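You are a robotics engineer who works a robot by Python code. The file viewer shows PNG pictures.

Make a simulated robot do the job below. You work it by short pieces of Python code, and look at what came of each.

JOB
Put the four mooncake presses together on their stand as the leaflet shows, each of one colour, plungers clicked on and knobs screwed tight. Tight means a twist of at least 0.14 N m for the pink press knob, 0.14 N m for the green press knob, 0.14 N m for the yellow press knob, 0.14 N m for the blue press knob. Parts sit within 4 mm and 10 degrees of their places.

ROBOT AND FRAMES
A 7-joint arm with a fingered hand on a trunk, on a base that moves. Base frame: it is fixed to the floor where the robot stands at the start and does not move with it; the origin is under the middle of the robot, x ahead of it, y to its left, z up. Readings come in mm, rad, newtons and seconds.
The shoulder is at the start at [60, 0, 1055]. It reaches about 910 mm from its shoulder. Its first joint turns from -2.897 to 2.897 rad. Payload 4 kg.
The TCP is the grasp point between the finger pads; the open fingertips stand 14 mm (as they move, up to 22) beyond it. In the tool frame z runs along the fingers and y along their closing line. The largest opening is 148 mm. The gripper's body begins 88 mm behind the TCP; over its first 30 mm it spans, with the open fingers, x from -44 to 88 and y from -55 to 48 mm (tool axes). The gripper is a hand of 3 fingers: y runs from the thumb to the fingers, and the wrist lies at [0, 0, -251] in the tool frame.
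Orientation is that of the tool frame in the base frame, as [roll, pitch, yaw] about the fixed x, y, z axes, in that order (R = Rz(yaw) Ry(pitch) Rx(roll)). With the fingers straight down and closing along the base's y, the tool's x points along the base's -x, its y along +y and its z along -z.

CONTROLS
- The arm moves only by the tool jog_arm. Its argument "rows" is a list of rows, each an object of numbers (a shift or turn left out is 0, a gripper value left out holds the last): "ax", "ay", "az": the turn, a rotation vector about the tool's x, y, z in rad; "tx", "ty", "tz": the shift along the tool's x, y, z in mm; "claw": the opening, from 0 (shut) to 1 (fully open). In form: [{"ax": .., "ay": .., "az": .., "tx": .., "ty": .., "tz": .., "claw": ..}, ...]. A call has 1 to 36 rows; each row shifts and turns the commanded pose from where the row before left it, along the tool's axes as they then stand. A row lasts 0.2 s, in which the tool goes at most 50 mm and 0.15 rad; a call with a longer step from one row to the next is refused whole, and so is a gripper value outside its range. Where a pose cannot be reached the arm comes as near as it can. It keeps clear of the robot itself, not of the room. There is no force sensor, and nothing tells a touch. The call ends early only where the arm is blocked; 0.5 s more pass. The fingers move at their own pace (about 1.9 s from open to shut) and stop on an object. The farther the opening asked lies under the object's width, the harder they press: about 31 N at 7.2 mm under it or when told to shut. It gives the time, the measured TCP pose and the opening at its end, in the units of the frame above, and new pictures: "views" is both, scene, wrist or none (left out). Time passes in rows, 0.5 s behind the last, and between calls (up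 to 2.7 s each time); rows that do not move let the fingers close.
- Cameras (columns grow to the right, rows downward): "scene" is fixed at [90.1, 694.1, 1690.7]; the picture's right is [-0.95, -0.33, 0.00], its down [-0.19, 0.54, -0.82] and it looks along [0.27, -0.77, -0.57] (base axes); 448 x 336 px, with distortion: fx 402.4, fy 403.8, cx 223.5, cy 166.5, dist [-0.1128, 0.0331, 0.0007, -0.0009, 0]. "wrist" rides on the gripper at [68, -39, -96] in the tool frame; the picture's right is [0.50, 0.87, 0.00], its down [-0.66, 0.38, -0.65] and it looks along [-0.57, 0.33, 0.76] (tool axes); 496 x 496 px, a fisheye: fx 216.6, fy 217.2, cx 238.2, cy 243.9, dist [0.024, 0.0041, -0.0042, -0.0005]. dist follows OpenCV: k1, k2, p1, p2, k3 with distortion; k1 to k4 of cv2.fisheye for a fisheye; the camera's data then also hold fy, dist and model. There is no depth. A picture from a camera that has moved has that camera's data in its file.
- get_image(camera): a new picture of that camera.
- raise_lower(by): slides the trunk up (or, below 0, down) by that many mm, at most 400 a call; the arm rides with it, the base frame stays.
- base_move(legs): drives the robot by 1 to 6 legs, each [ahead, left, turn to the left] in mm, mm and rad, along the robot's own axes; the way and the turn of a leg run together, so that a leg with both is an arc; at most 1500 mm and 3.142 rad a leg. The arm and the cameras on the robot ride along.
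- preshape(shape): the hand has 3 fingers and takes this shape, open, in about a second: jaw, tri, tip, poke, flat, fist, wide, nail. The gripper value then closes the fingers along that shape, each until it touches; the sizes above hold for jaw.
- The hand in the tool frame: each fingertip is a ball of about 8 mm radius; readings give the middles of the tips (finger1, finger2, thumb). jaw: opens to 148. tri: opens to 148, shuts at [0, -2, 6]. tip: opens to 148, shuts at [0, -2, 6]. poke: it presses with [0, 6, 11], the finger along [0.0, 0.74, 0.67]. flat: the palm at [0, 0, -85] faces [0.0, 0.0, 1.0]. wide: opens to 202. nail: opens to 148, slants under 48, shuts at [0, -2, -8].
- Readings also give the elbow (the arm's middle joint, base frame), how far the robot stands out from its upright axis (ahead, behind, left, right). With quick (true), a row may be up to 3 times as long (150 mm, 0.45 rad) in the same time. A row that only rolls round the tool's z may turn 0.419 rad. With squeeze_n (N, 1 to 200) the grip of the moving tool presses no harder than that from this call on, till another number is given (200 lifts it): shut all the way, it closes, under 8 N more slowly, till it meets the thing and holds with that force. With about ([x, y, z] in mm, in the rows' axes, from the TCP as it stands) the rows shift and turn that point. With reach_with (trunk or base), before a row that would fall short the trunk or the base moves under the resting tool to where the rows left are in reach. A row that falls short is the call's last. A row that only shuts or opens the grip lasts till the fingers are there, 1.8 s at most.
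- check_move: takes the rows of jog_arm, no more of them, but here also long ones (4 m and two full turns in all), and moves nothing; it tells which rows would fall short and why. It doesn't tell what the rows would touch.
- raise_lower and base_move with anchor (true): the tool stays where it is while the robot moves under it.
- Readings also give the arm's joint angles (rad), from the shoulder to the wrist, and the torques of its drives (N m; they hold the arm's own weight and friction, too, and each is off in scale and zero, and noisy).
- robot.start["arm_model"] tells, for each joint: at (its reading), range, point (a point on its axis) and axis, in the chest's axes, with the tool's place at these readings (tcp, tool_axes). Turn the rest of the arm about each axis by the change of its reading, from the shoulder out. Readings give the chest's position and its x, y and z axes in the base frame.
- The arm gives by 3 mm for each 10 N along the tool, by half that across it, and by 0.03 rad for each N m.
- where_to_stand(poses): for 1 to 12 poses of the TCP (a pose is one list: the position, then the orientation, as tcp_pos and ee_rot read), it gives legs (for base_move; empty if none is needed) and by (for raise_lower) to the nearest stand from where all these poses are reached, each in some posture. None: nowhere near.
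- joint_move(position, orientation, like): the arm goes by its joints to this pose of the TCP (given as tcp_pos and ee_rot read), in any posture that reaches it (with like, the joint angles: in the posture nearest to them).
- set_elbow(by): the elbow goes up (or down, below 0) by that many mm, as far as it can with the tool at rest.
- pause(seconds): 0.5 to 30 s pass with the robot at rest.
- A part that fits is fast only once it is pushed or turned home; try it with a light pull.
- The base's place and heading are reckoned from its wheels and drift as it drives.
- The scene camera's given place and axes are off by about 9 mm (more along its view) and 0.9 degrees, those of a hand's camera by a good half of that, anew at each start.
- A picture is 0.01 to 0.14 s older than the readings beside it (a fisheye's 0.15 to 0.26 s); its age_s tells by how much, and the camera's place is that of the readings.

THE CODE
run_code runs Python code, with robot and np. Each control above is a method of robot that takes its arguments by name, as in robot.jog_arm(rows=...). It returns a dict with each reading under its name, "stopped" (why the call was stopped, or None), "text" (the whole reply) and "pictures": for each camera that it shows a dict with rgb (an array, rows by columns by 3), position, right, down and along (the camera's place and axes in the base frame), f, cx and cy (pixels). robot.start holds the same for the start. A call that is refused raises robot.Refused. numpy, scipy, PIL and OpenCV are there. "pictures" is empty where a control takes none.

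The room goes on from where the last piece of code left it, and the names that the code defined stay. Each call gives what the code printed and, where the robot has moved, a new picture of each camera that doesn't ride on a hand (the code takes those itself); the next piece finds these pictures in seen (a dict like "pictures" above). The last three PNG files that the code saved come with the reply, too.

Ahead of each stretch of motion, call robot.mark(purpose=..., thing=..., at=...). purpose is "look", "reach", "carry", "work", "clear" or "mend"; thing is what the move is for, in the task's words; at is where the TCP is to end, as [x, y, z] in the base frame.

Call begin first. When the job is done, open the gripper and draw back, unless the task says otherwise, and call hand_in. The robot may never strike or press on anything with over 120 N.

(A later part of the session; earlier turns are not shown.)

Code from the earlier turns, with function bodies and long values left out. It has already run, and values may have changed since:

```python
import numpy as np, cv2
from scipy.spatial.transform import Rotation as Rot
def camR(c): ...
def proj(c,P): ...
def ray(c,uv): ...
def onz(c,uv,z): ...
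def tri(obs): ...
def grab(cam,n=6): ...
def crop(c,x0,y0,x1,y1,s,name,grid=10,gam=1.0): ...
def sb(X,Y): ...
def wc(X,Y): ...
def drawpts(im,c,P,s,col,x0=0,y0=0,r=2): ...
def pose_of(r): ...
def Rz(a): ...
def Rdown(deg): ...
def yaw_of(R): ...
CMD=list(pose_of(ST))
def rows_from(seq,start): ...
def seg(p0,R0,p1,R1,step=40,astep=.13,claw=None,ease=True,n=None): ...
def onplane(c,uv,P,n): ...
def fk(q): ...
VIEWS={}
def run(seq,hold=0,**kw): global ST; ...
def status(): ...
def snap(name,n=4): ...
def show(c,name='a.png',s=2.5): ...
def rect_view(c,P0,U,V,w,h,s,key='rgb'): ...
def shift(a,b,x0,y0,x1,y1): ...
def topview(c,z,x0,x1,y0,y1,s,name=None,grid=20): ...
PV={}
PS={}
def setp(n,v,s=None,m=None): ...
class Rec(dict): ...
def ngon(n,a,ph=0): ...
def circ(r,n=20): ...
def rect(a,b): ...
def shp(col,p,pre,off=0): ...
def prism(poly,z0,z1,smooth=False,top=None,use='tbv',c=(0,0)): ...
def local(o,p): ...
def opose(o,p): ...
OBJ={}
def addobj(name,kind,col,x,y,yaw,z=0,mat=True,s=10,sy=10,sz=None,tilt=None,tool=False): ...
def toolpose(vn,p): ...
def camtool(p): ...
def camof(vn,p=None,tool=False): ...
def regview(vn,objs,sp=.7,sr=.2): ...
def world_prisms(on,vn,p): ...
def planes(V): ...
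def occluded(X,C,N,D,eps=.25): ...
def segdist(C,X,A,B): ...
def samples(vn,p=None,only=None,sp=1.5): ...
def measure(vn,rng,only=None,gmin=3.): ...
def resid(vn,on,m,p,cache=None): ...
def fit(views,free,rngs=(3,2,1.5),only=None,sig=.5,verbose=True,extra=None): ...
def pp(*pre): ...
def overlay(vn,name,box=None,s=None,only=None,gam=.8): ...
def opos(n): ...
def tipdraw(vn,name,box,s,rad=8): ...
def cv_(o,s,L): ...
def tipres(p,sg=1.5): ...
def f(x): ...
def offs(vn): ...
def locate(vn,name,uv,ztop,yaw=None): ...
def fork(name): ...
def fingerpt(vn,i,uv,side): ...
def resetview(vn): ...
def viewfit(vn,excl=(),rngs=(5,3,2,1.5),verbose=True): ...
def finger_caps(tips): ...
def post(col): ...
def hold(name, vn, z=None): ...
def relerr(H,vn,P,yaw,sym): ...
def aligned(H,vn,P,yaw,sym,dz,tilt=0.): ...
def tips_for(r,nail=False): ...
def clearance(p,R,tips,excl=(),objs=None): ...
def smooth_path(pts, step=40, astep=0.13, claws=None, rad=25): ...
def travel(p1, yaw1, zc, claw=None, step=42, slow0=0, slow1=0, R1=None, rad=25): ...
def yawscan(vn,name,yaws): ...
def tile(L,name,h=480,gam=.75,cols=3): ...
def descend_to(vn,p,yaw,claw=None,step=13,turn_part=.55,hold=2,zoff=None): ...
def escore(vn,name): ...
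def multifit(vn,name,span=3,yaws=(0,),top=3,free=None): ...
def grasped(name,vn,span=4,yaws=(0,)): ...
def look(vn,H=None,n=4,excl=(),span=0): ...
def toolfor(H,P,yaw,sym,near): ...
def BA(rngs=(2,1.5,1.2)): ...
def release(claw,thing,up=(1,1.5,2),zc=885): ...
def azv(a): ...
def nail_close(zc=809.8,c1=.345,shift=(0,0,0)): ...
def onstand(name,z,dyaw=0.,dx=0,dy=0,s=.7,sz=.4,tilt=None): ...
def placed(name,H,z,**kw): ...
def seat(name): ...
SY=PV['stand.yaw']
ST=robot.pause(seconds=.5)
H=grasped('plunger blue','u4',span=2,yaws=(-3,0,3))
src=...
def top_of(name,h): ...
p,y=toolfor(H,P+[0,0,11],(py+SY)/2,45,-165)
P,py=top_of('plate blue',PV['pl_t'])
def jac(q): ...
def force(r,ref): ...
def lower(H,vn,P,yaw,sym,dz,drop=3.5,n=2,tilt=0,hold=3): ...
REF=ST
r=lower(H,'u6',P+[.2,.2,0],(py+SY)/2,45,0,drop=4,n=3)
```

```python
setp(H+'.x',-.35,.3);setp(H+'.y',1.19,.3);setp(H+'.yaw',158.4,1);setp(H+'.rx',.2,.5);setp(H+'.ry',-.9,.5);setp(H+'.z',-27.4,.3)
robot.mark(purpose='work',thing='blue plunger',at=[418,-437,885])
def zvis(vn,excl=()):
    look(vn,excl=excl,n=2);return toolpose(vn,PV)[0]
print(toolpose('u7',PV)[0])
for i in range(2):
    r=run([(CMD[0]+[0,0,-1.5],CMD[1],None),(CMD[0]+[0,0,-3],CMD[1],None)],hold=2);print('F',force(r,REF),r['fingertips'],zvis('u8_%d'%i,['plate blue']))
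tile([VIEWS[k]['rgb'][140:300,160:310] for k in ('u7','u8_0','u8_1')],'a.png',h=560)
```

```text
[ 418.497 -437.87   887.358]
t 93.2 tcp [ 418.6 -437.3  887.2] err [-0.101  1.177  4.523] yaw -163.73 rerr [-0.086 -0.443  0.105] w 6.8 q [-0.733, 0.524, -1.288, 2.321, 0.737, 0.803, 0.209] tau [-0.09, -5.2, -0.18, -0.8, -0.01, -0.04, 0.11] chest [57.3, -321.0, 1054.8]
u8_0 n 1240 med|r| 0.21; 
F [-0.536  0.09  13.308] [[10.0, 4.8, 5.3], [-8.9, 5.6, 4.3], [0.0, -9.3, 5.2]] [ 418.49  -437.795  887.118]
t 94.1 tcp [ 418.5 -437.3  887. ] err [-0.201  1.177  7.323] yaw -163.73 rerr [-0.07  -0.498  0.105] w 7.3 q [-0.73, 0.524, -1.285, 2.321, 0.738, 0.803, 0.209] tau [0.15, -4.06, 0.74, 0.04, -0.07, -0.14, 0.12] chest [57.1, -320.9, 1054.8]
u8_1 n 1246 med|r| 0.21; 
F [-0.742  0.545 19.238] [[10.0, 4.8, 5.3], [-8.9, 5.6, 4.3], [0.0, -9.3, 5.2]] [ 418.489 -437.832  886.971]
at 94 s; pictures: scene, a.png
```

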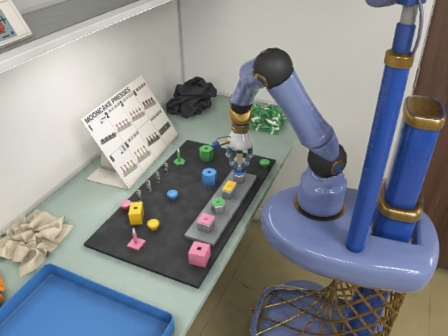

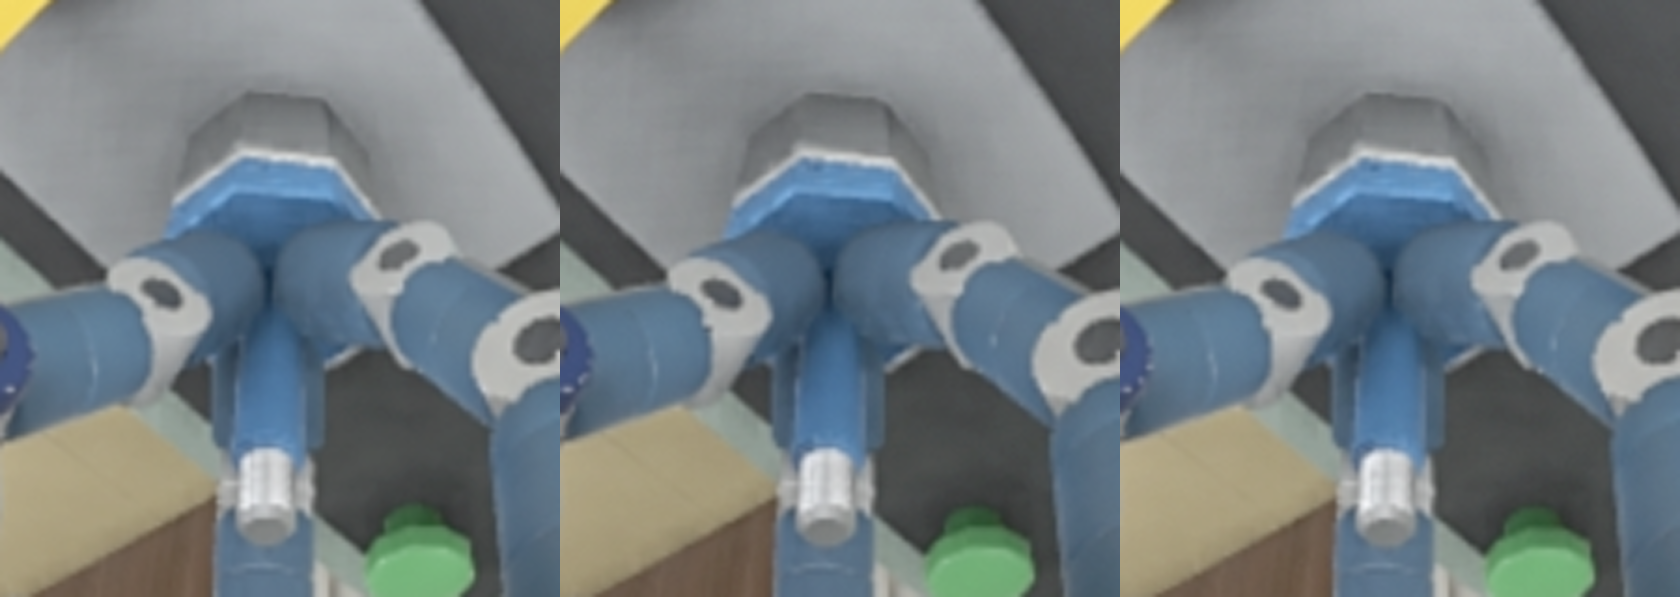

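```python
z0=CMD[0][2]
r=run([(CMD[0]+[0,0,4],CMD[1],None),(CMD[0]+[0,0,8],CMD[1],None),(CMD[0]+[0,0,10.3],CMD[1],None)],hold=3);print('F',force(r,REF),r['fingertips']);look('u9',excl=['plate blue']);print(toolpose('u9',PV)[0])
def prof(vns,x0=226,x1=244,y0=150,y1=205):
    import matplotlib;matplotlib.use('Agg');import matplotlib.pyplot as plt
    fig,ax=plt.subplots(figsize=(12,5))
    for vn in vns: ax.plot(np.arange(y0,y1),VIEWS[vn]['f32'][y0:y1,x0:x1,0].mean(1),'.-',label=vn)
    ax.legend();ax.grid();fig.savefig('c.png');plt.close(fig)
tile([VIEWS[k]['rgb'][150:225,190:280] for k in ('u6','u7','u8_1','u9')],'a.png',h=720,cols=2)
for vn in ('u7','u8_1','u9'): print(vn,VIEWS[vn]['f32'][172:198,232:238,0].mean(1).round())
```

```text
t 95.4 tcp [ 418.2 -437.7  889.6] err [-0.501  0.777 -0.377] yaw -163.84 rerr [-0.15  -0.222 -0.009] w 6.7 q [-0.75, 0.518, -1.304, 2.318, 0.721, 0.812, 0.227] tau [0.03, -6.39, -1.88, -3.43, -0.08, 0.13, 0.08] chest [61.1, -320.4, 1055.3]
F [-0.051 -0.165  0.303] [[10.0, 4.8, 5.3], [-8.9, 5.6, 4.3], [0.0, -9.3, 5.2]]
u9 n 1253 med|r| 0.23; 
[ 418.643 -437.712  890.514]
u7 [ 94.  96. 100. 101. 103. 104. 105. 115. 144. 185. 181. 119.  80.  76.  74.  74.  81.  76.  82.  84.  70.  47.  45.  48.  46.  45.]
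u8_1 [ 93.  95.  98.  99. 103. 102. 104. 113. 138. 181. 182. 125.  84.  74.  74.  73.  74.  73.  81.  89.  80.  46.  44.  48.  47.  44.]
u9 [ 97.  98. 103. 103. 107. 114. 119. 125. 146. 185. 175. 117.  80.  74.  75.  76.  81.  76.  80.  77.  61.  48.  47.  49.  47.  45.]
at 95 s; pictures: scene, a.png
```

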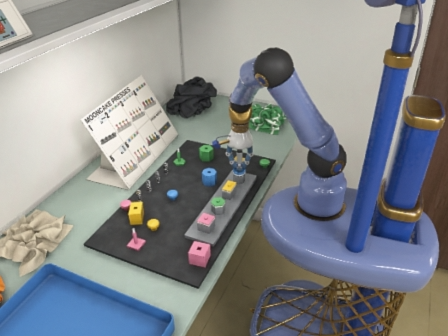

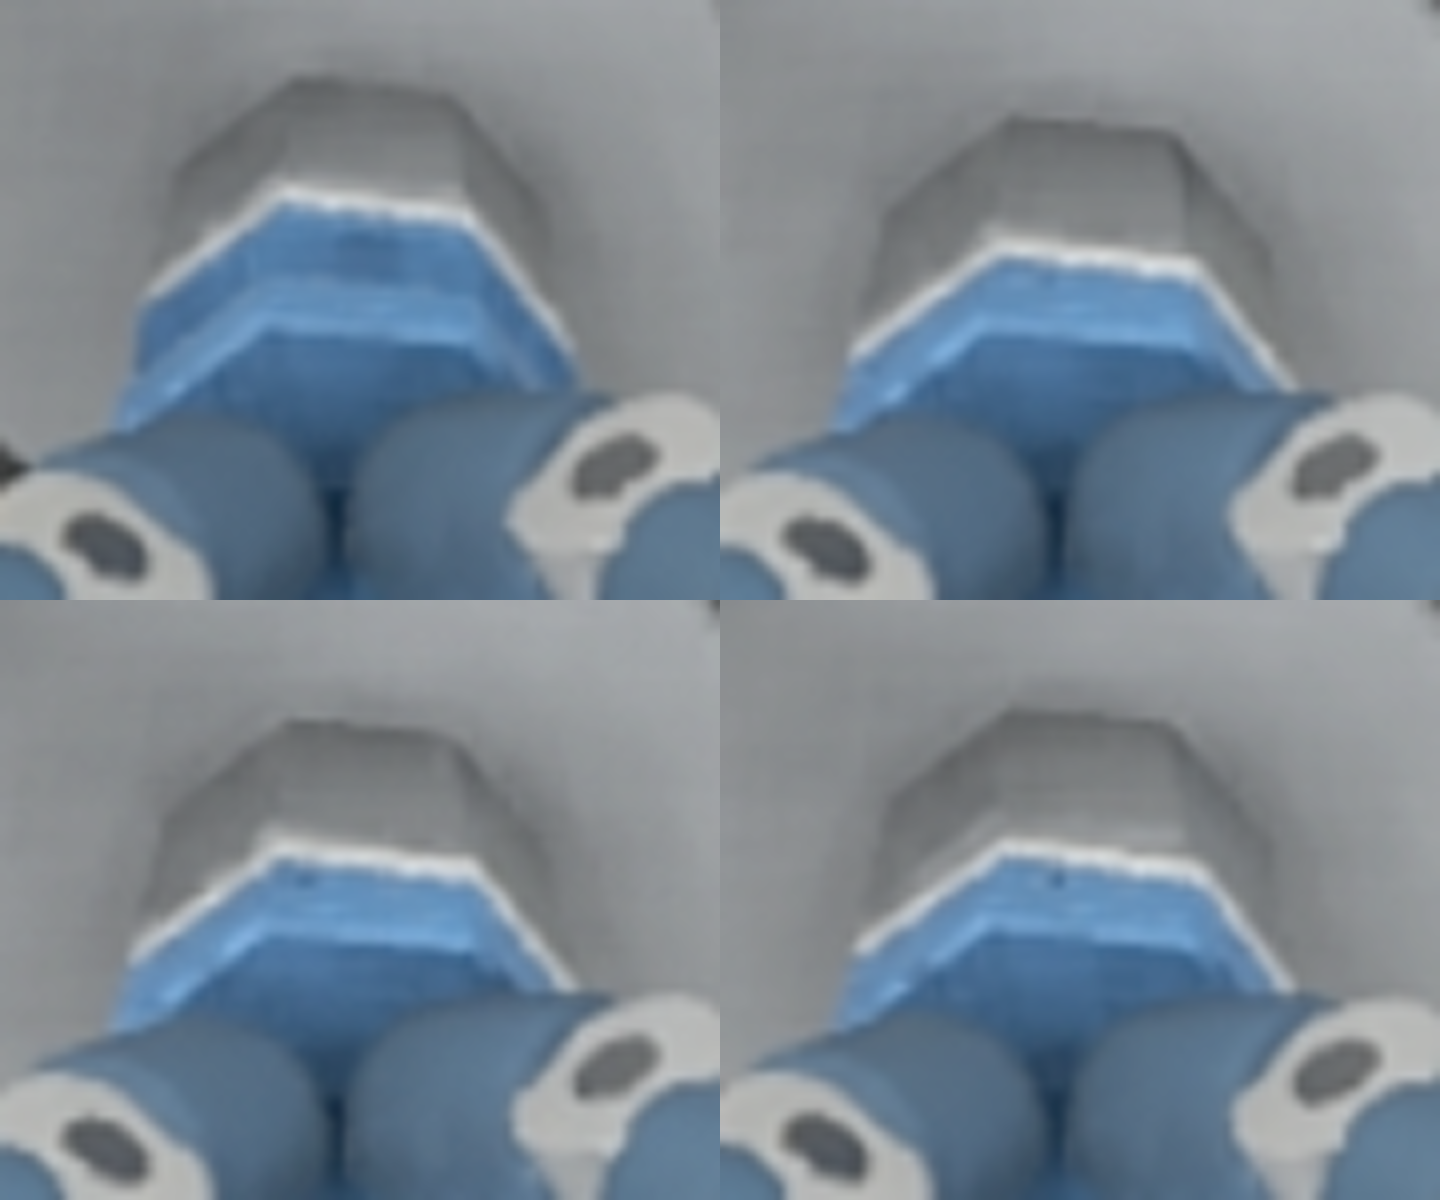

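```python
def edges(vn,x0=230,x1=240):
    f=VIEWS[vn]['f32'][165:205,x0:x1].mean(1);return np.c_[np.arange(165,205),f.round()]
p0=CMD[0].copy()
r=run([(p0+[0,0,-u],CMD[1],None) for u in (2,4,7,10,12.5,15)],hold=2);print('F',force(r,REF),r['fingertips']);look('u10',excl=['plate blue']);print(toolpose('u10',PV)[0])
for vn in ('u7','u8_1','u9','u10'): print(vn,VIEWS[vn]['f32'][172:198,232:238,0].mean(1).round())
tile([VIEWS[k]['rgb'][150:225,190:280] for k in ('u9','u10')],'a.png',h=720,cols=2)
```

```text
t 97.1 tcp [ 417.9 -437.4  887.6] err [-0.801  1.077 12.623] yaw -163.73 rerr [ 0.177 -0.486  0.106] w 7.5 q [-0.723, 0.522, -1.278, 2.32, 0.738, 0.801, 0.211] tau [0.28, -1.92, 2.14, 3.54, -0.35, -0.5, 0.14] chest [58.7, -319.6, 1055.2]
F [ 0.01   2.198 34.743] [[10.2, 6.8, 5.0], [-8.9, 5.6, 4.3], [0.0, -9.3, 5.2]]
u10 n 1228 med|r| 0.21; 
[ 418.534 -437.306  886.72 ]
u7 [ 94.  96. 100. 101. 103. 104. 105. 115. 144. 185. 181. 119.  80.  76.  74.  74.  81.  76.  82.  84.  70.  47.  45.  48.  46.  45.]
u8_1 [ 93.  95.  98.  99. 103. 102. 104. 113. 138. 181. 182. 125.  84.  74.  74.  73.  74.  73.  81.  89.  80.  46.  44.  48.  47.  44.]
u9 [ 97.  98. 103. 103. 107. 114. 119. 125. 146. 185. 175. 117.  80.  74.  75.  76.  81.  76.  80.  77.  61.  48.  47.  49.  47.  45.]
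u10 [ 90.  92.  95.  97. 100. 100. 100. 101. 114. 171. 178. 127.  85.  74.  74.  72.  71.  72.  76.  84.  79.  47.  43.  47.  46.  45.]
at 97 s; pictures: scene, a.png
```

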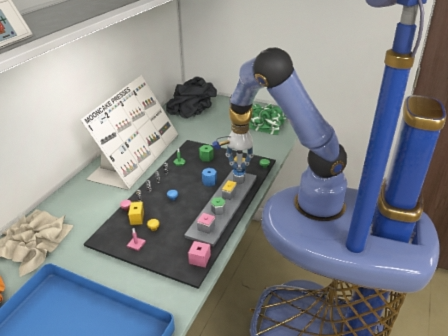

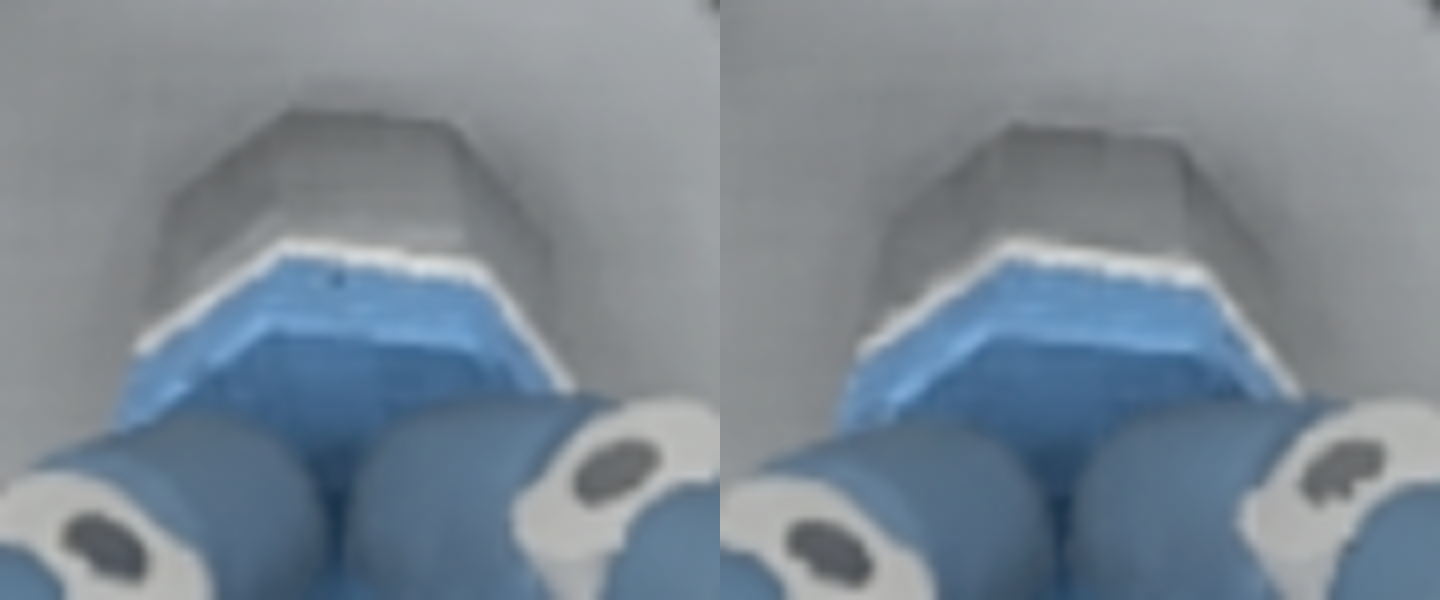

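```python
PGZ=PV['post_h']+9.3
def let_go(claw,thing,unload,zc,n=2):
    p0,R=CMD[0].copy(),CMD[1];robot.mark(purpose='clear',thing=thing,at=[p0[0],p0[1],zc])
    seq=[(p0+[0,0,unload*u],R,None) for u in ((.6,1) if unload>4 else (1,))] if unload else []
    return run(seq+[(p0+[0,0,unload],R,claw)]*n)
let_go(.2,'blue plunger',12,955,n=1)
placed('plunger blue',H,PGZ,dx=-.5,dy=-.6)
t=opos('plunger yellow');print(t,PV['plunger yellow.yaw'])
robot.mark(purpose='reach',thing='yellow plunger',at=[t[0],t[1],835])
r=run(travel([t[0],t[1]-1,834.8],-150,960,claw=.17,rad=14),hold=3);print(r['fingertips'])
look('w1',excl=['plunger yellow']);fit(['w1'],['plunger yellow.'],rngs=(2,1.5,1.2),only=['plunger yellow']);print(toolpose('w1',PV)[0],opos('plunger yellow'));overlay('w1','a.png')
```

```text
t 98.8 tcp [ 418.2 -436.4  888. ] err [-0.501  2.077  1.023] yaw -163.79 rerr [-0.04  -0.191  0.049] w 31.8 q [-0.74, 0.518, -1.288, 2.321, 0.724, 0.801, 0.225] tau [0.18, -6.62, -2.01, -3.41, -0.1, 0.1, 0.1] chest [58.7, -319.7, 1054.3]
[ 458.187 -581.382  807.169] 83.22906665349808
t 101.5 tcp [ 455.4 -580.9  835.3] err [-2.787  1.482  0.5  ] yaw -150.21 rerr [-0.257 -0.081 -0.206] w 25.1 q [-0.054, 0.761, -0.916, 1.967, 0.824, 0.838, -0.279] tau [-0.12, -12.35, -2.94, -3.0, -0.1, 0.1, 0.1] chest [58.8, -319.8, 1054.4]
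[[18.2, 10.2, 6.3], [-18.0, 10.4, 5.7], [0.0, -20.7, 6.0]]
w1 n 474 med|r| 0.17; 
w1 n 200 med|r| 0.36; 
[ 456.063 -581.584  835.726] [ 458.176 -581.654  807.169]
at 102 s; pictures: scene, a.png
```

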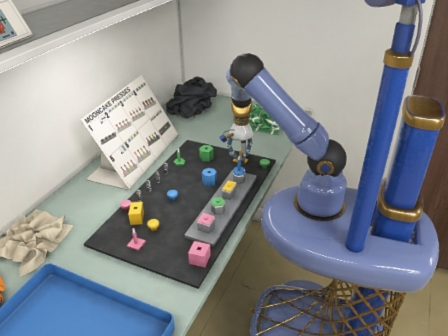

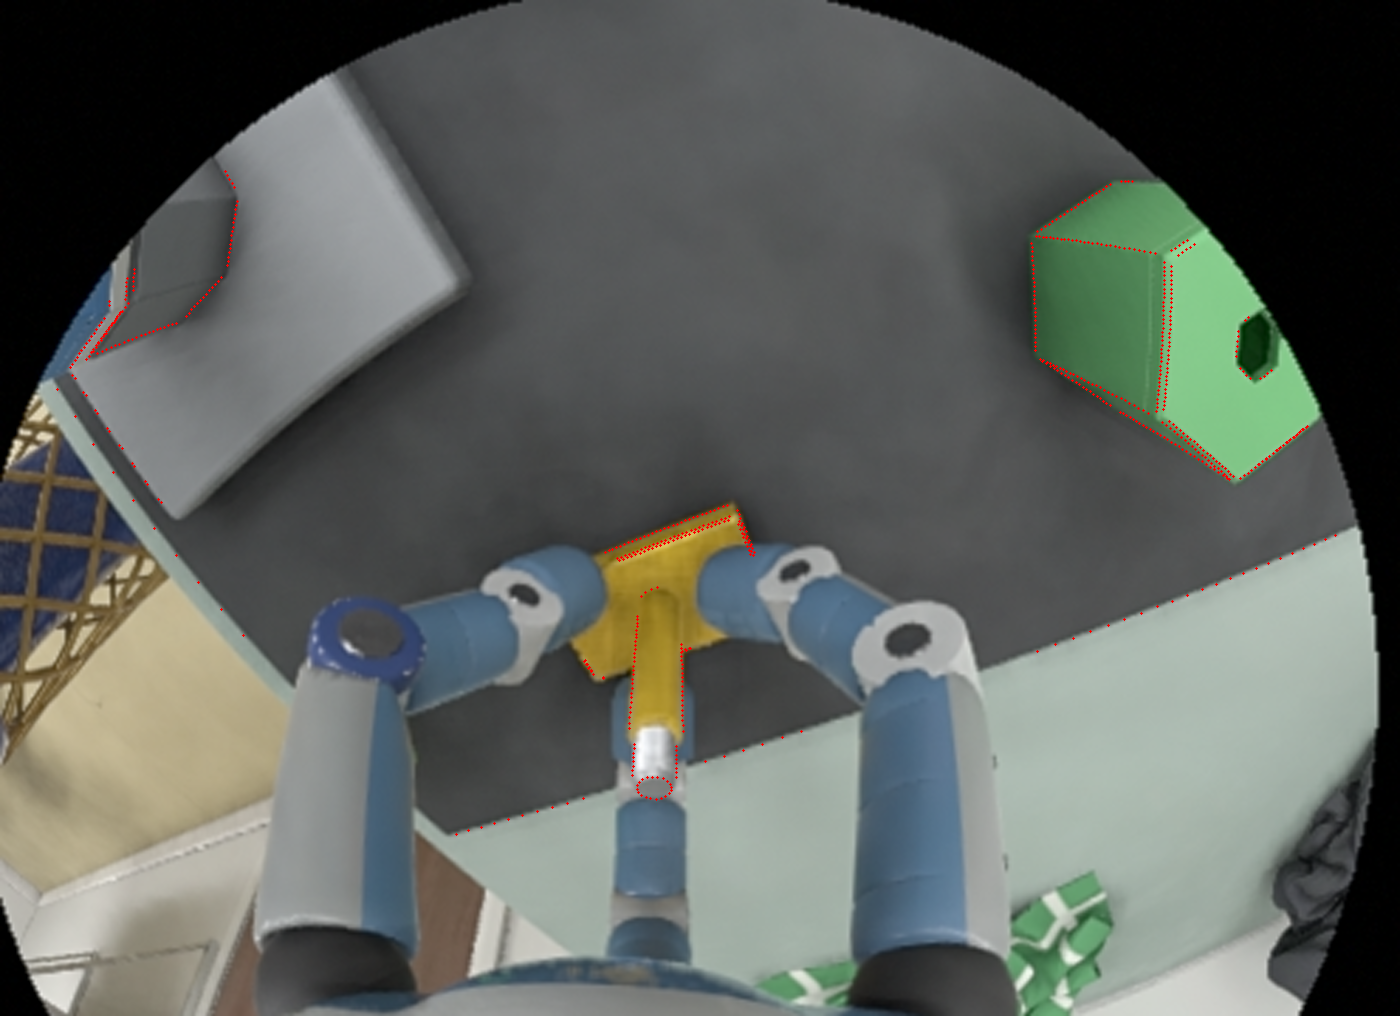

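```python
def grip_at(vn,name,z,off=(-.35,1.1),sq=15,hold=3,claw=0.):
    tp,TR=toolpose(vn,PV);t=opos(name)-Rz(np.radians(yaw_of(TR)))@[off[0],off[1],0];t[2]=z;d=t-tp;print('corr',d)
    p=VIEWS[vn]['cmd'][0]+d
    r=run([(p,CMD[1],None),(p,CMD[1],claw)],hold=hold,squeeze_n=sq);print(r['fingertips']);return r
def plunger_carry(col,tag,near,sym,zc):
    global REF,P,py
    robot.mark(purpose='carry',thing=col+' plunger',at=list(post(col)+[0,0,37]))
    P,py=top_of('plate '+col,PV['pl_t']);P[2]=PV['mat_z']+PGZ
    p,y=toolfor(H,P+[0,0,11],(py+SY)/2,sym,near);print(p,y)
    r=run(travel(p-[-.5,.8,.3],y,zc,rad=16,slow0=1),hold=3);REF=r
    PS[H+'.z']=.3;look(tag,H,excl=['plate '+col]);seat('plate '+col);relerr(H,tag,P,py,sym);overlay(tag,'a.png');overlay(tag,'b.png',(160,130,310,260))
grip_at('w1','plunger yellow',834.6)
H=grasped('plunger yellow','w2',span=2,yaws=(-2,0,2));overlay('w2','c.png',(140,160,330,330))
plunger_carry('yellow','w3',-60,180,966)
```

```text
corr [ 1.26   0.707 -1.126]
t 103.2 tcp [ 457.8 -579.3  835.1] err [-1.647  2.375  1.426] yaw -150.15 rerr [-0.285 -0.032 -0.149] w 5.9 q [-0.059, 0.764, -0.915, 1.967, 0.826, 0.834, -0.276] tau [0.01, -12.09, -2.7, -2.97, -0.05, 0.16, 0.07] chest [58.8, -319.7, 1054.4]
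[[9.9, 5.2, 4.9], [-9.2, 5.7, 5.8], [0.1, -9.2, 5.2]]
w2 n 512 med|r| 0.16; 
scores [0.48, 0.48, 0.48] plunger yellow.x=459.13(0.08) plunger yellow.y=-580.26(0.06) plunger yellow.yaw=82.79(0.27) plunger yellow.z=0.00(0.00)
H plunger yellow.x=-0.82(0.00) H plunger yellow.y=0.86(0.00) H plunger yellow.yaw=-127.01(0.00) H plunger yellow.z=-27.54(0.00) H plunger yellow.rx=0.00(0.00) H plunger yellow.ry=0.00(0.00)
[ 426.237 -350.782  898.184] -57.53718441138906
t 107.7 tcp [ 426.  -348.7  898.1] err [-0.737  2.882  0.216] yaw -57.73 rerr [-0.03  -0.059 -0.194] w 6.3 q [-0.796, 0.23, -0.956, 2.351, 0.304, 0.679, -0.955] tau [-0.21, -6.02, -0.11, -3.64, -0.18, 0.14, 0.12] chest [58.7, -319.7, 1053.9]
w3 n 1418 med|r| 0.22; 
w3 n 195 med|r| 0.37; 
H plunger yellow.x=-1.60(0.27) H plunger yellow.y=1.42(0.22) H plunger yellow.yaw=-127.67(0.39) H plunger yellow.z=-27.54(0.29) H plunger yellow.rx=0.63(0.32) H plunger yellow.ry=0.55(0.41)
plate yellow on post: dx -0.59 dy -0.74 z-post 0.49 yaw 0.71 sd [np.float64(0.58), np.float64(0.3), np.float64(0.21), np.float64(1.31)]
part-target [0.132 1.931 9.613] yaw err -1.12 tilt [ 0.852 -0.42 ]
at 108 s; pictures: scene, c.png, a.png, b.png
```

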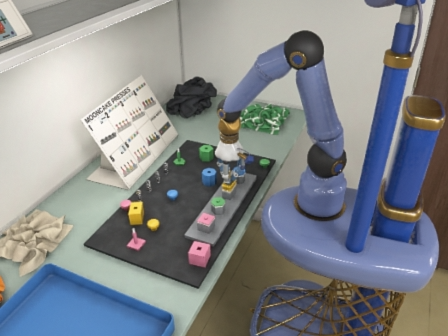

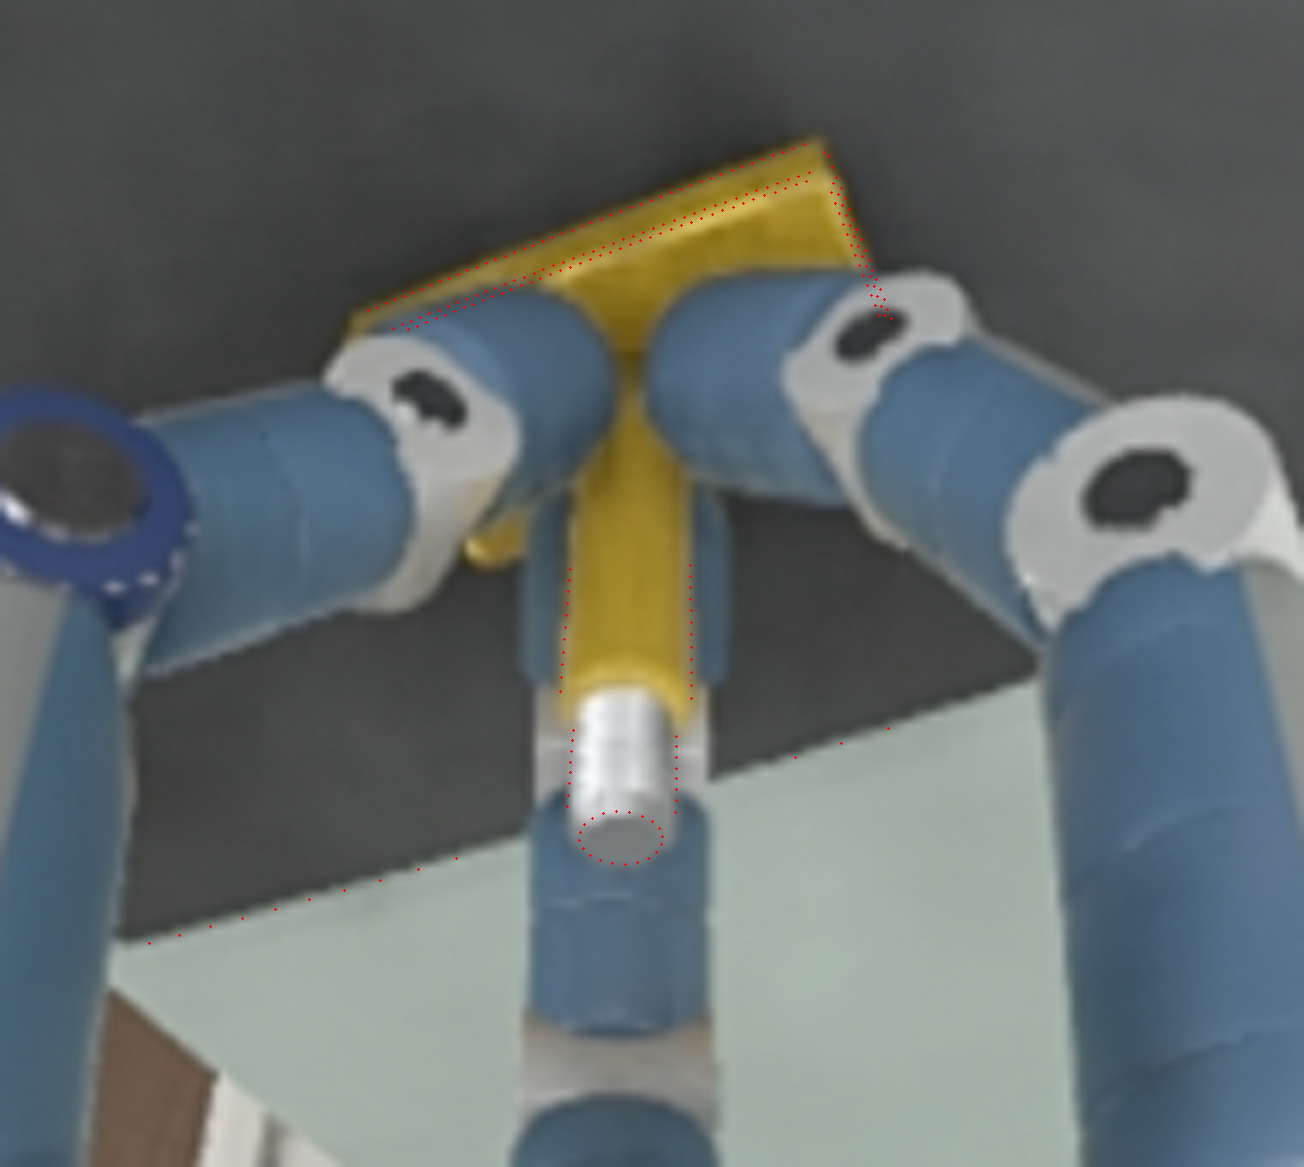

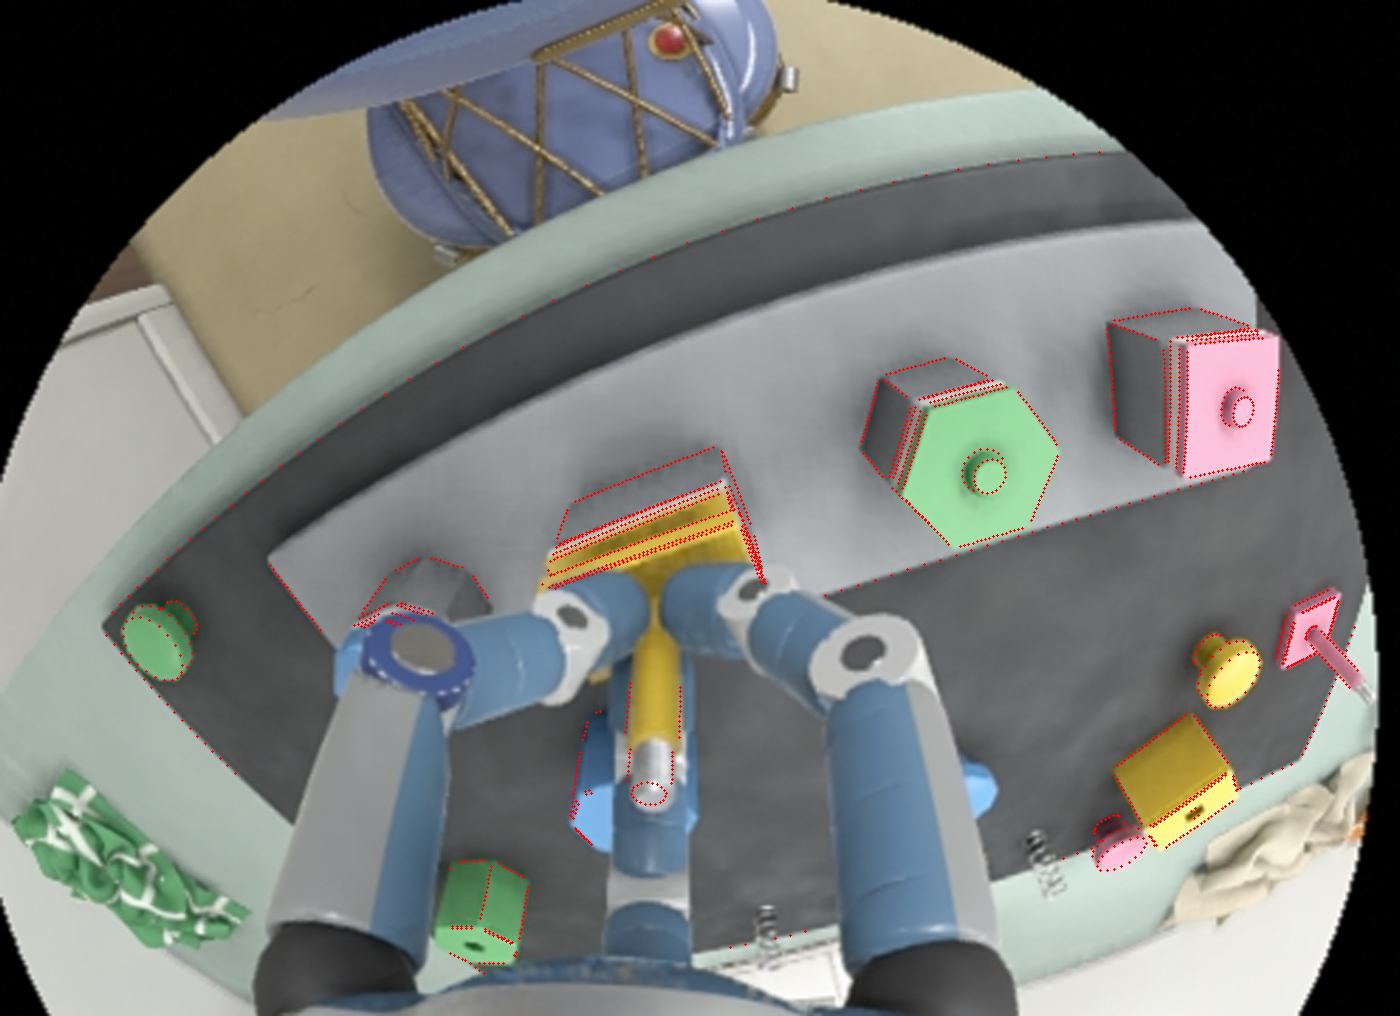

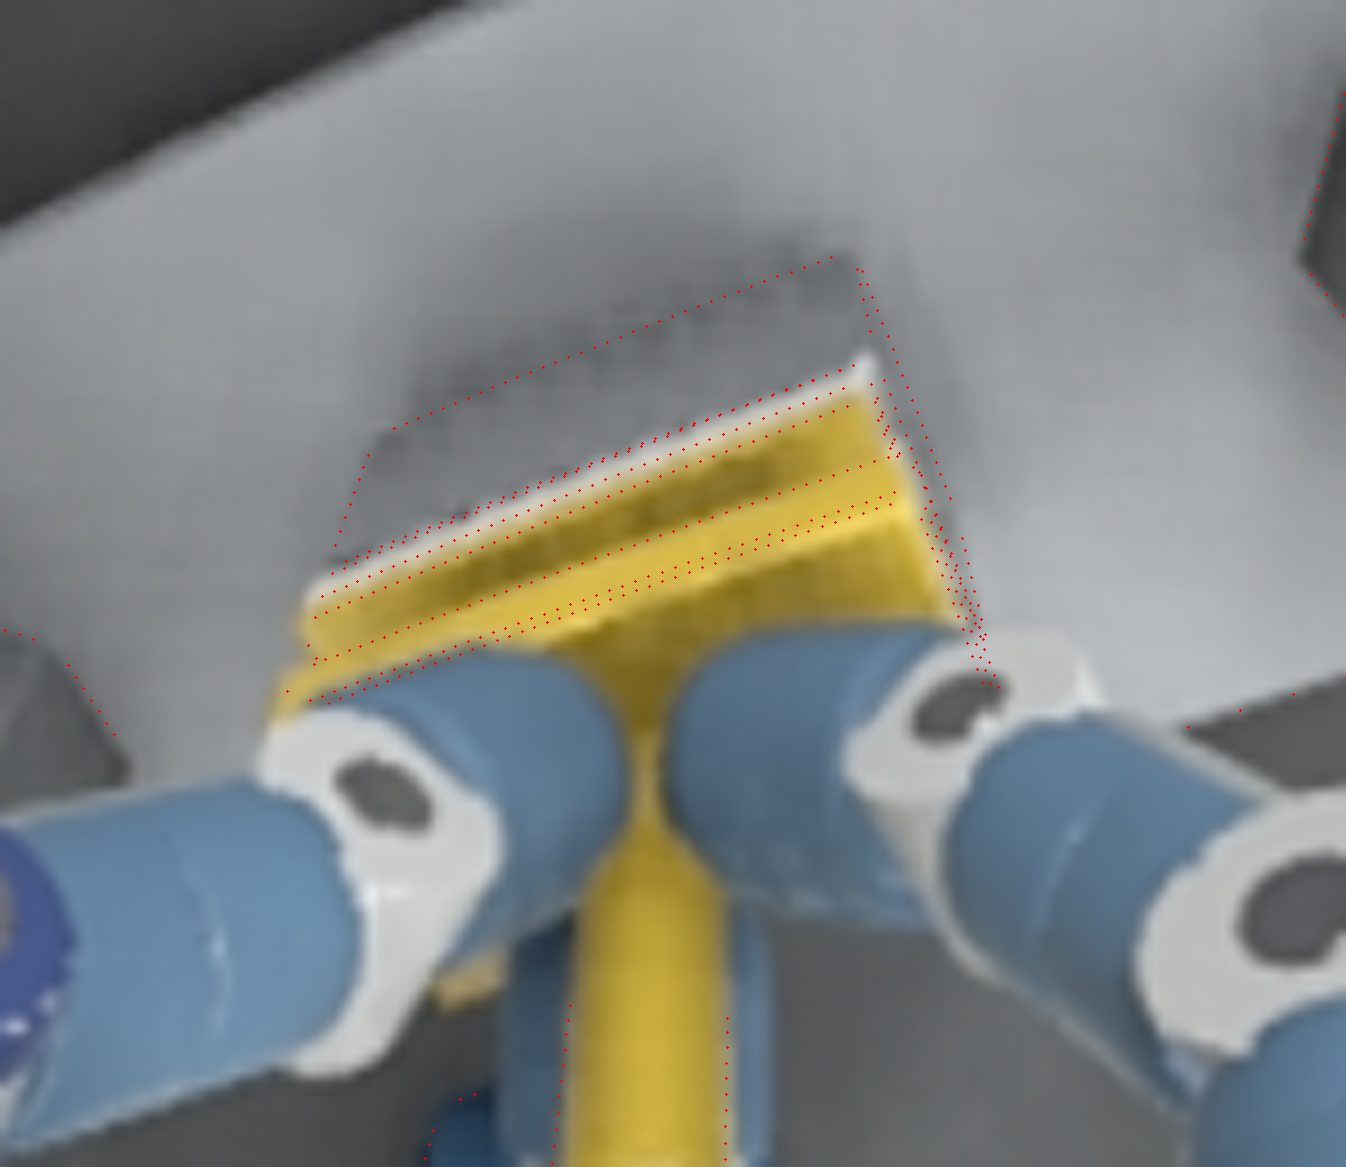

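```python
src=open('fitlib.py').read()
src=src.replace("np.interp(r,[8,45,82],[14,11,-8])","np.interp(r,[8,45,82],[17,12,-8])").replace("(k,j,13),(j,e,11.8)","(k,j,14),(j,e,12.3)").replace("j=u*rj+[0,0,-12-3*nail]","j=u*rj+[0,0,-10-5*nail]")
open('fitlib.py','w').write(src);exec(src)
setp('pg_t',7.4,.6);setp('pg_ch',1.1,.3)
PG=[o for o in OBJ if 'plunger' in o]
setp(H+'.x',-.6,.5);setp(H+'.y',1.1,.5);setp(H+'.yaw',-127.1,1);setp(H+'.rx',.2,.7);setp(H+'.ry',-.3,.7)
fit(['b2','b5','b9','b11','g1','p1','p2','u1','u3','u5','u6','w1','w2','w3','y5'],lambda n:n.startswith(('pg_','rod_','tip_')) or 'plunger' in n,rngs=(1.5,1.2,1.2),only=PG,verbose=False)
pp('pg_','rod','tip_',H+'.','H plunger blue.')
fit(['u6','w3'],['plate yellow.'],rngs=(1.5,1.2),only=['plate yellow']);seat('plate yellow')
P,py=top_of('plate yellow',PV['pl_t']);P[2]=PV['mat_z']+PGZ;relerr(H,'w3',P,py,180);overlay('w3','b.png',(160,130,310,300))
```

```text
pg_t=7.58(0.05) pg_pink=20.46(0.05) pg_green=20.47(0.03) pg_yellow=15.48(0.06) pg_yellowL=25.51(0.07) pg_blue=20.47(0.06) pg_ch=1.12(0.03)
rod_r=5.18(0.02) rod_h=52.07(3.00)
tip_r=2.99(0.03) tip_h=64.01(0.05) tip_rb=3.85(0.03)
H plunger yellow.x=-1.11(0.20) H plunger yellow.y=1.04(0.18) H plunger yellow.yaw=-128.25(0.30) H plunger yellow.z=-27.55(0.28) H plunger yellow.rx=-0.34(0.31) H plunger yellow.ry=0.63(0.38)
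H plunger blue.x=-0.29(0.12) H plunger blue.y=1.20(0.09) H plunger blue.yaw=158.69(0.47) H plunger blue.z=-27.50(0.25) H plunger blue.rx=0.25(0.14) H plunger blue.ry=-0.83(0.22)
u6 n 321 med|r| 0.13; w3 n 139 med|r| 0.44; 
plate yellow on post: dx -0.42 dy -0.78 z-post 0.44 yaw 0.24 sd [np.float64(0.09), np.float64(0.07), np.float64(0.18), np.float64(0.23)]
part-target [-0.099  1.371  9.597] yaw err -1.23 tilt [0.403 0.448]
at 108 s; pictures: b.png
```

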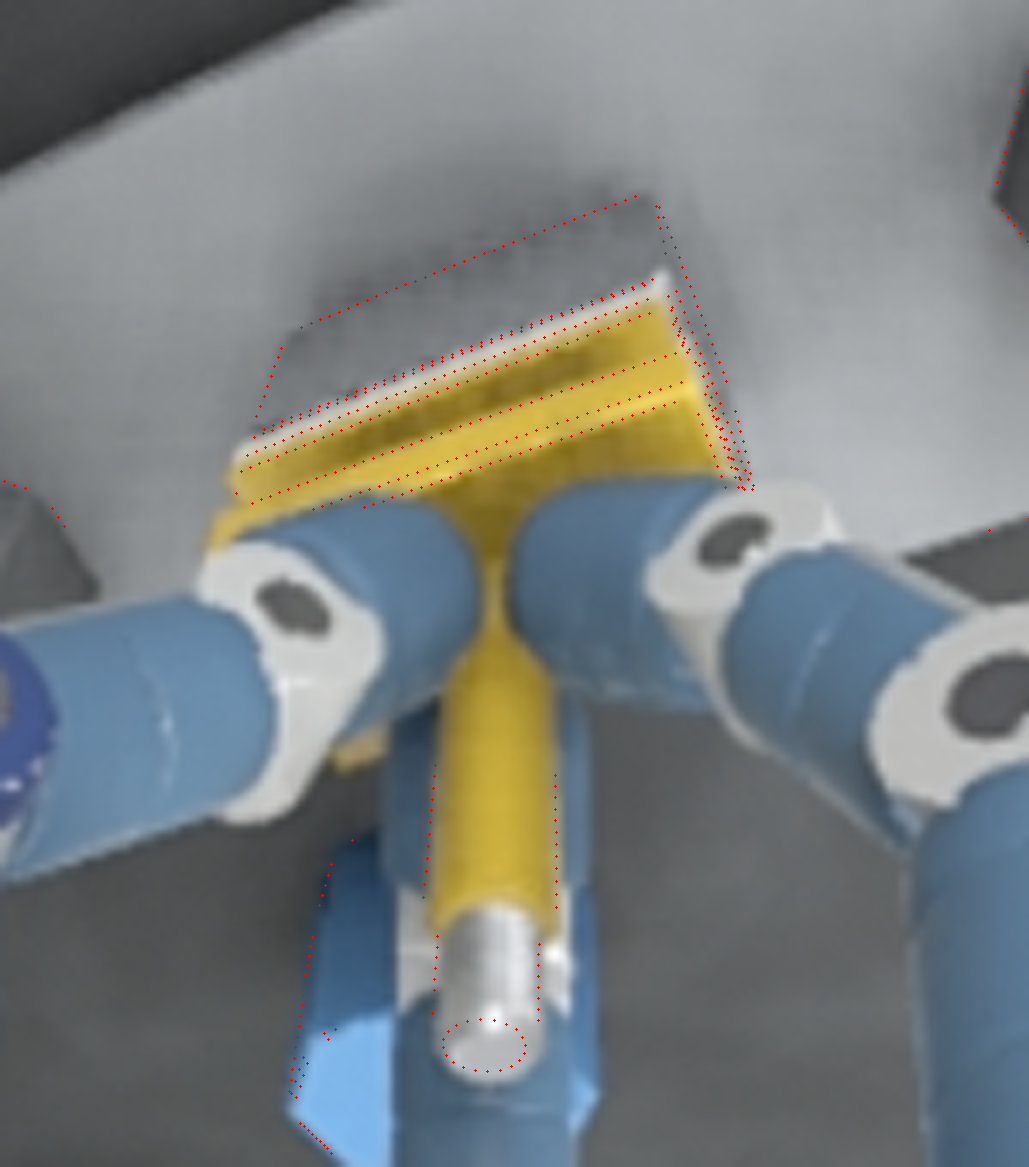

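```python
def plunger_press(col,vn,sym,tag,adj=(0,0,0)):
    yaw=(py+SY)/2
    p,R=aligned(H,vn,P+adj,yaw,sym,0);mid=np.array([p[0],p[1],CMD[0][2]-3.5])
    r=run([(mid,R,None)]+seg(mid,R,p,R,n=3,ease=False),hold=2);F=force(r,REF);print('F',F)
    look(tag+'a',excl=['plate '+col],n=2);e,dy,_=relerr(H,tag+'a',P,py,sym)
    if e[2]>2.2 or np.hypot(e[0],e[1])>1.6: print('NOT ON STUD');return False
    robot.mark(purpose='work',thing=col+' plunger',at=list(p))
    r=run([(p-[0,0,u],R,None) for u in (2.5,5,7.5)],hold=2);print('F',force(r,REF))
    look(tag+'b',excl=['plate '+col]);relerr(H,tag+'b',P,py,sym)
    r=run([(p+[0,0,u],R,None) for u in (-3.5,.5,3.3)],hold=3);print('F',force(r,REF))
    look(tag+'c',excl=['plate '+col]);relerr(H,tag+'c',P,py,sym)
    tile([VIEWS[tag+k]['rgb'][150:225,185:280] for k in 'bc'],'a.png',h=760,cols=2)
    for k in 'abc': print(k,VIEWS[tag+k]['f32'][172:200,233:236,2 if col in('yellow','green') else 1].mean(1).round())
    return True
plunger_press('yellow','w3',180,'w4',adj=(0,-.2,0))
```

```text
part-target [-0.099  1.571  9.597] yaw err -1.11 tilt [0.403 0.448]
t 109.1 tcp [ 426.1 -351.7  889.6] err [-0.765  1.46   1.313] yaw -56.36 rerr [ 0.193 -0.187  0.071] w 6.0 q [-0.752, 0.257, -0.925, 2.358, 0.342, 0.654, -1.021] tau [0.1, -5.96, -0.56, -3.39, -0.32, 0.04, 0.12] chest [58.7, -319.5, 1053.9]
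F [0.161 1.108 0.491]
w4a n 1394 med|r| 0.25; 
part-target [-0.082 -1.051  1.025] yaw err 0.02 tilt [0.436 0.371]
t 110.2 tcp [ 427.6 -351.7  886.2] err [0.735 1.46  5.413] yaw -56.53 rerr [ 0.065 -0.41  -0.1  ] w 7.7 q [-0.742, 0.264, -0.915, 2.358, 0.356, 0.646, -1.03] tau [0.39, -2.14, 0.87, 0.01, -0.12, -0.11, 0.09] chest [57.8, -320.9, 1056.2]
F [-0.955  0.614 19.229]
w4b n 1399 med|r| 0.26; 
part-target [ 0.196 -0.545 -0.972] yaw err -0.05 tilt [0.464 0.189]
t 111.5 tcp [ 426.2 -352.1  892.5] err [-0.665  1.06   0.913] yaw -56.47 rerr [ 0.13  -0.092 -0.043] w 7.1 q [-0.759, 0.244, -0.929, 2.356, 0.325, 0.661, -1.004] tau [0.08, -5.51, 0.07, -3.72, -0.09, 0.12, 0.07] chest [59.6, -320.2, 1055.4]
F [-0.352 -0.11   1.111]
w4c n 1374 med|r| 0.24; 
part-target [-0.174 -1.252  4.054] yaw err 0.01 tilt [0.454 0.438]
a [ 89.  93.  94.  96.  98.  99. 102. 104. 102. 102. 101. 137. 158. 144. 106.  68.  42.  47.  50.  51.  52.  51.  46.  52.  42.  26.  20.  24.]
b [ 97. 100. 102. 103. 105. 108. 110. 111. 110. 112. 110. 128. 160. 173. 149. 102.  69.  57.  52.  52.  54.  54.  57.  63.  46.  28.  24.  29.]
c [ 93.  95. 100. 101. 103. 102. 104. 106. 105. 106. 112. 128. 158. 171. 142.  88.  63.  54.  50.  50.  52.  52.  46.  51.  41.  27.  23.  26.]
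at 112 s; pictures: scene, a.png
```

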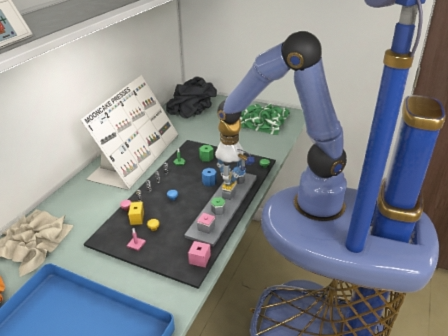

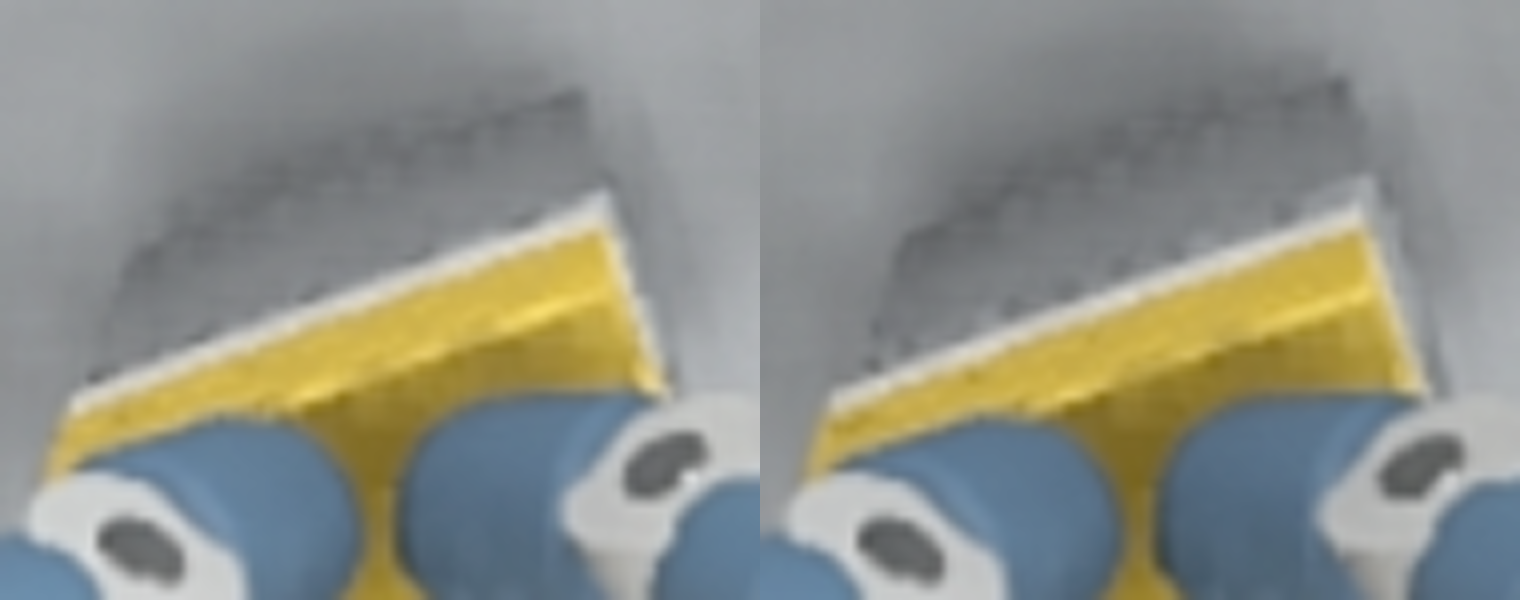

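```python
def reseat(col,vn,sym,tag,bias=(0,0,0),dz=-1.4):
    Pp=post(col);Pp[2]=P[2]
    p,R=aligned(H,vn,Pp+bias,SY,sym,dz);mid=np.array([p[0],p[1],CMD[0][2]-.8])
    r=run([(mid,R,None)]+seg(mid,R,p,R,n=2,ease=False),hold=3);print('F',force(r,REF))
    look(tag,excl=['plate '+col]);relerr(H,tag,Pp,SY,sym)
reseat('yellow','w4c',180,'w5',bias=(0,-.4,0))
tile([VIEWS[k]['rgb'][150:225,185:280] for k in ('w4b','w5')],'a.png',h=760,cols=2)
```

```text
part-target [-0.655 -1.598  4.054] yaw err 0.25 tilt [0.454 0.438]
t 112.8 tcp [ 426.4 -351.   887.8] err [-1.114  0.56   1.667] yaw -56.41 rerr [ 0.066 -0.203  0.267] w 7.1 q [-0.745, 0.26, -0.913, 2.358, 0.346, 0.649, -1.019] tau [0.08, -5.84, -0.09, -3.08, -0.16, 0.09, 0.11] chest [59.5, -320.1, 1055.4]
F [-0.017  0.259  2.103]
w5 n 1405 med|r| 0.27; 
part-target [-0.106 -0.576 -0.524] yaw err 0.28 tilt [0.416 0.362]
at 113 s; pictures: scene, a.png
```

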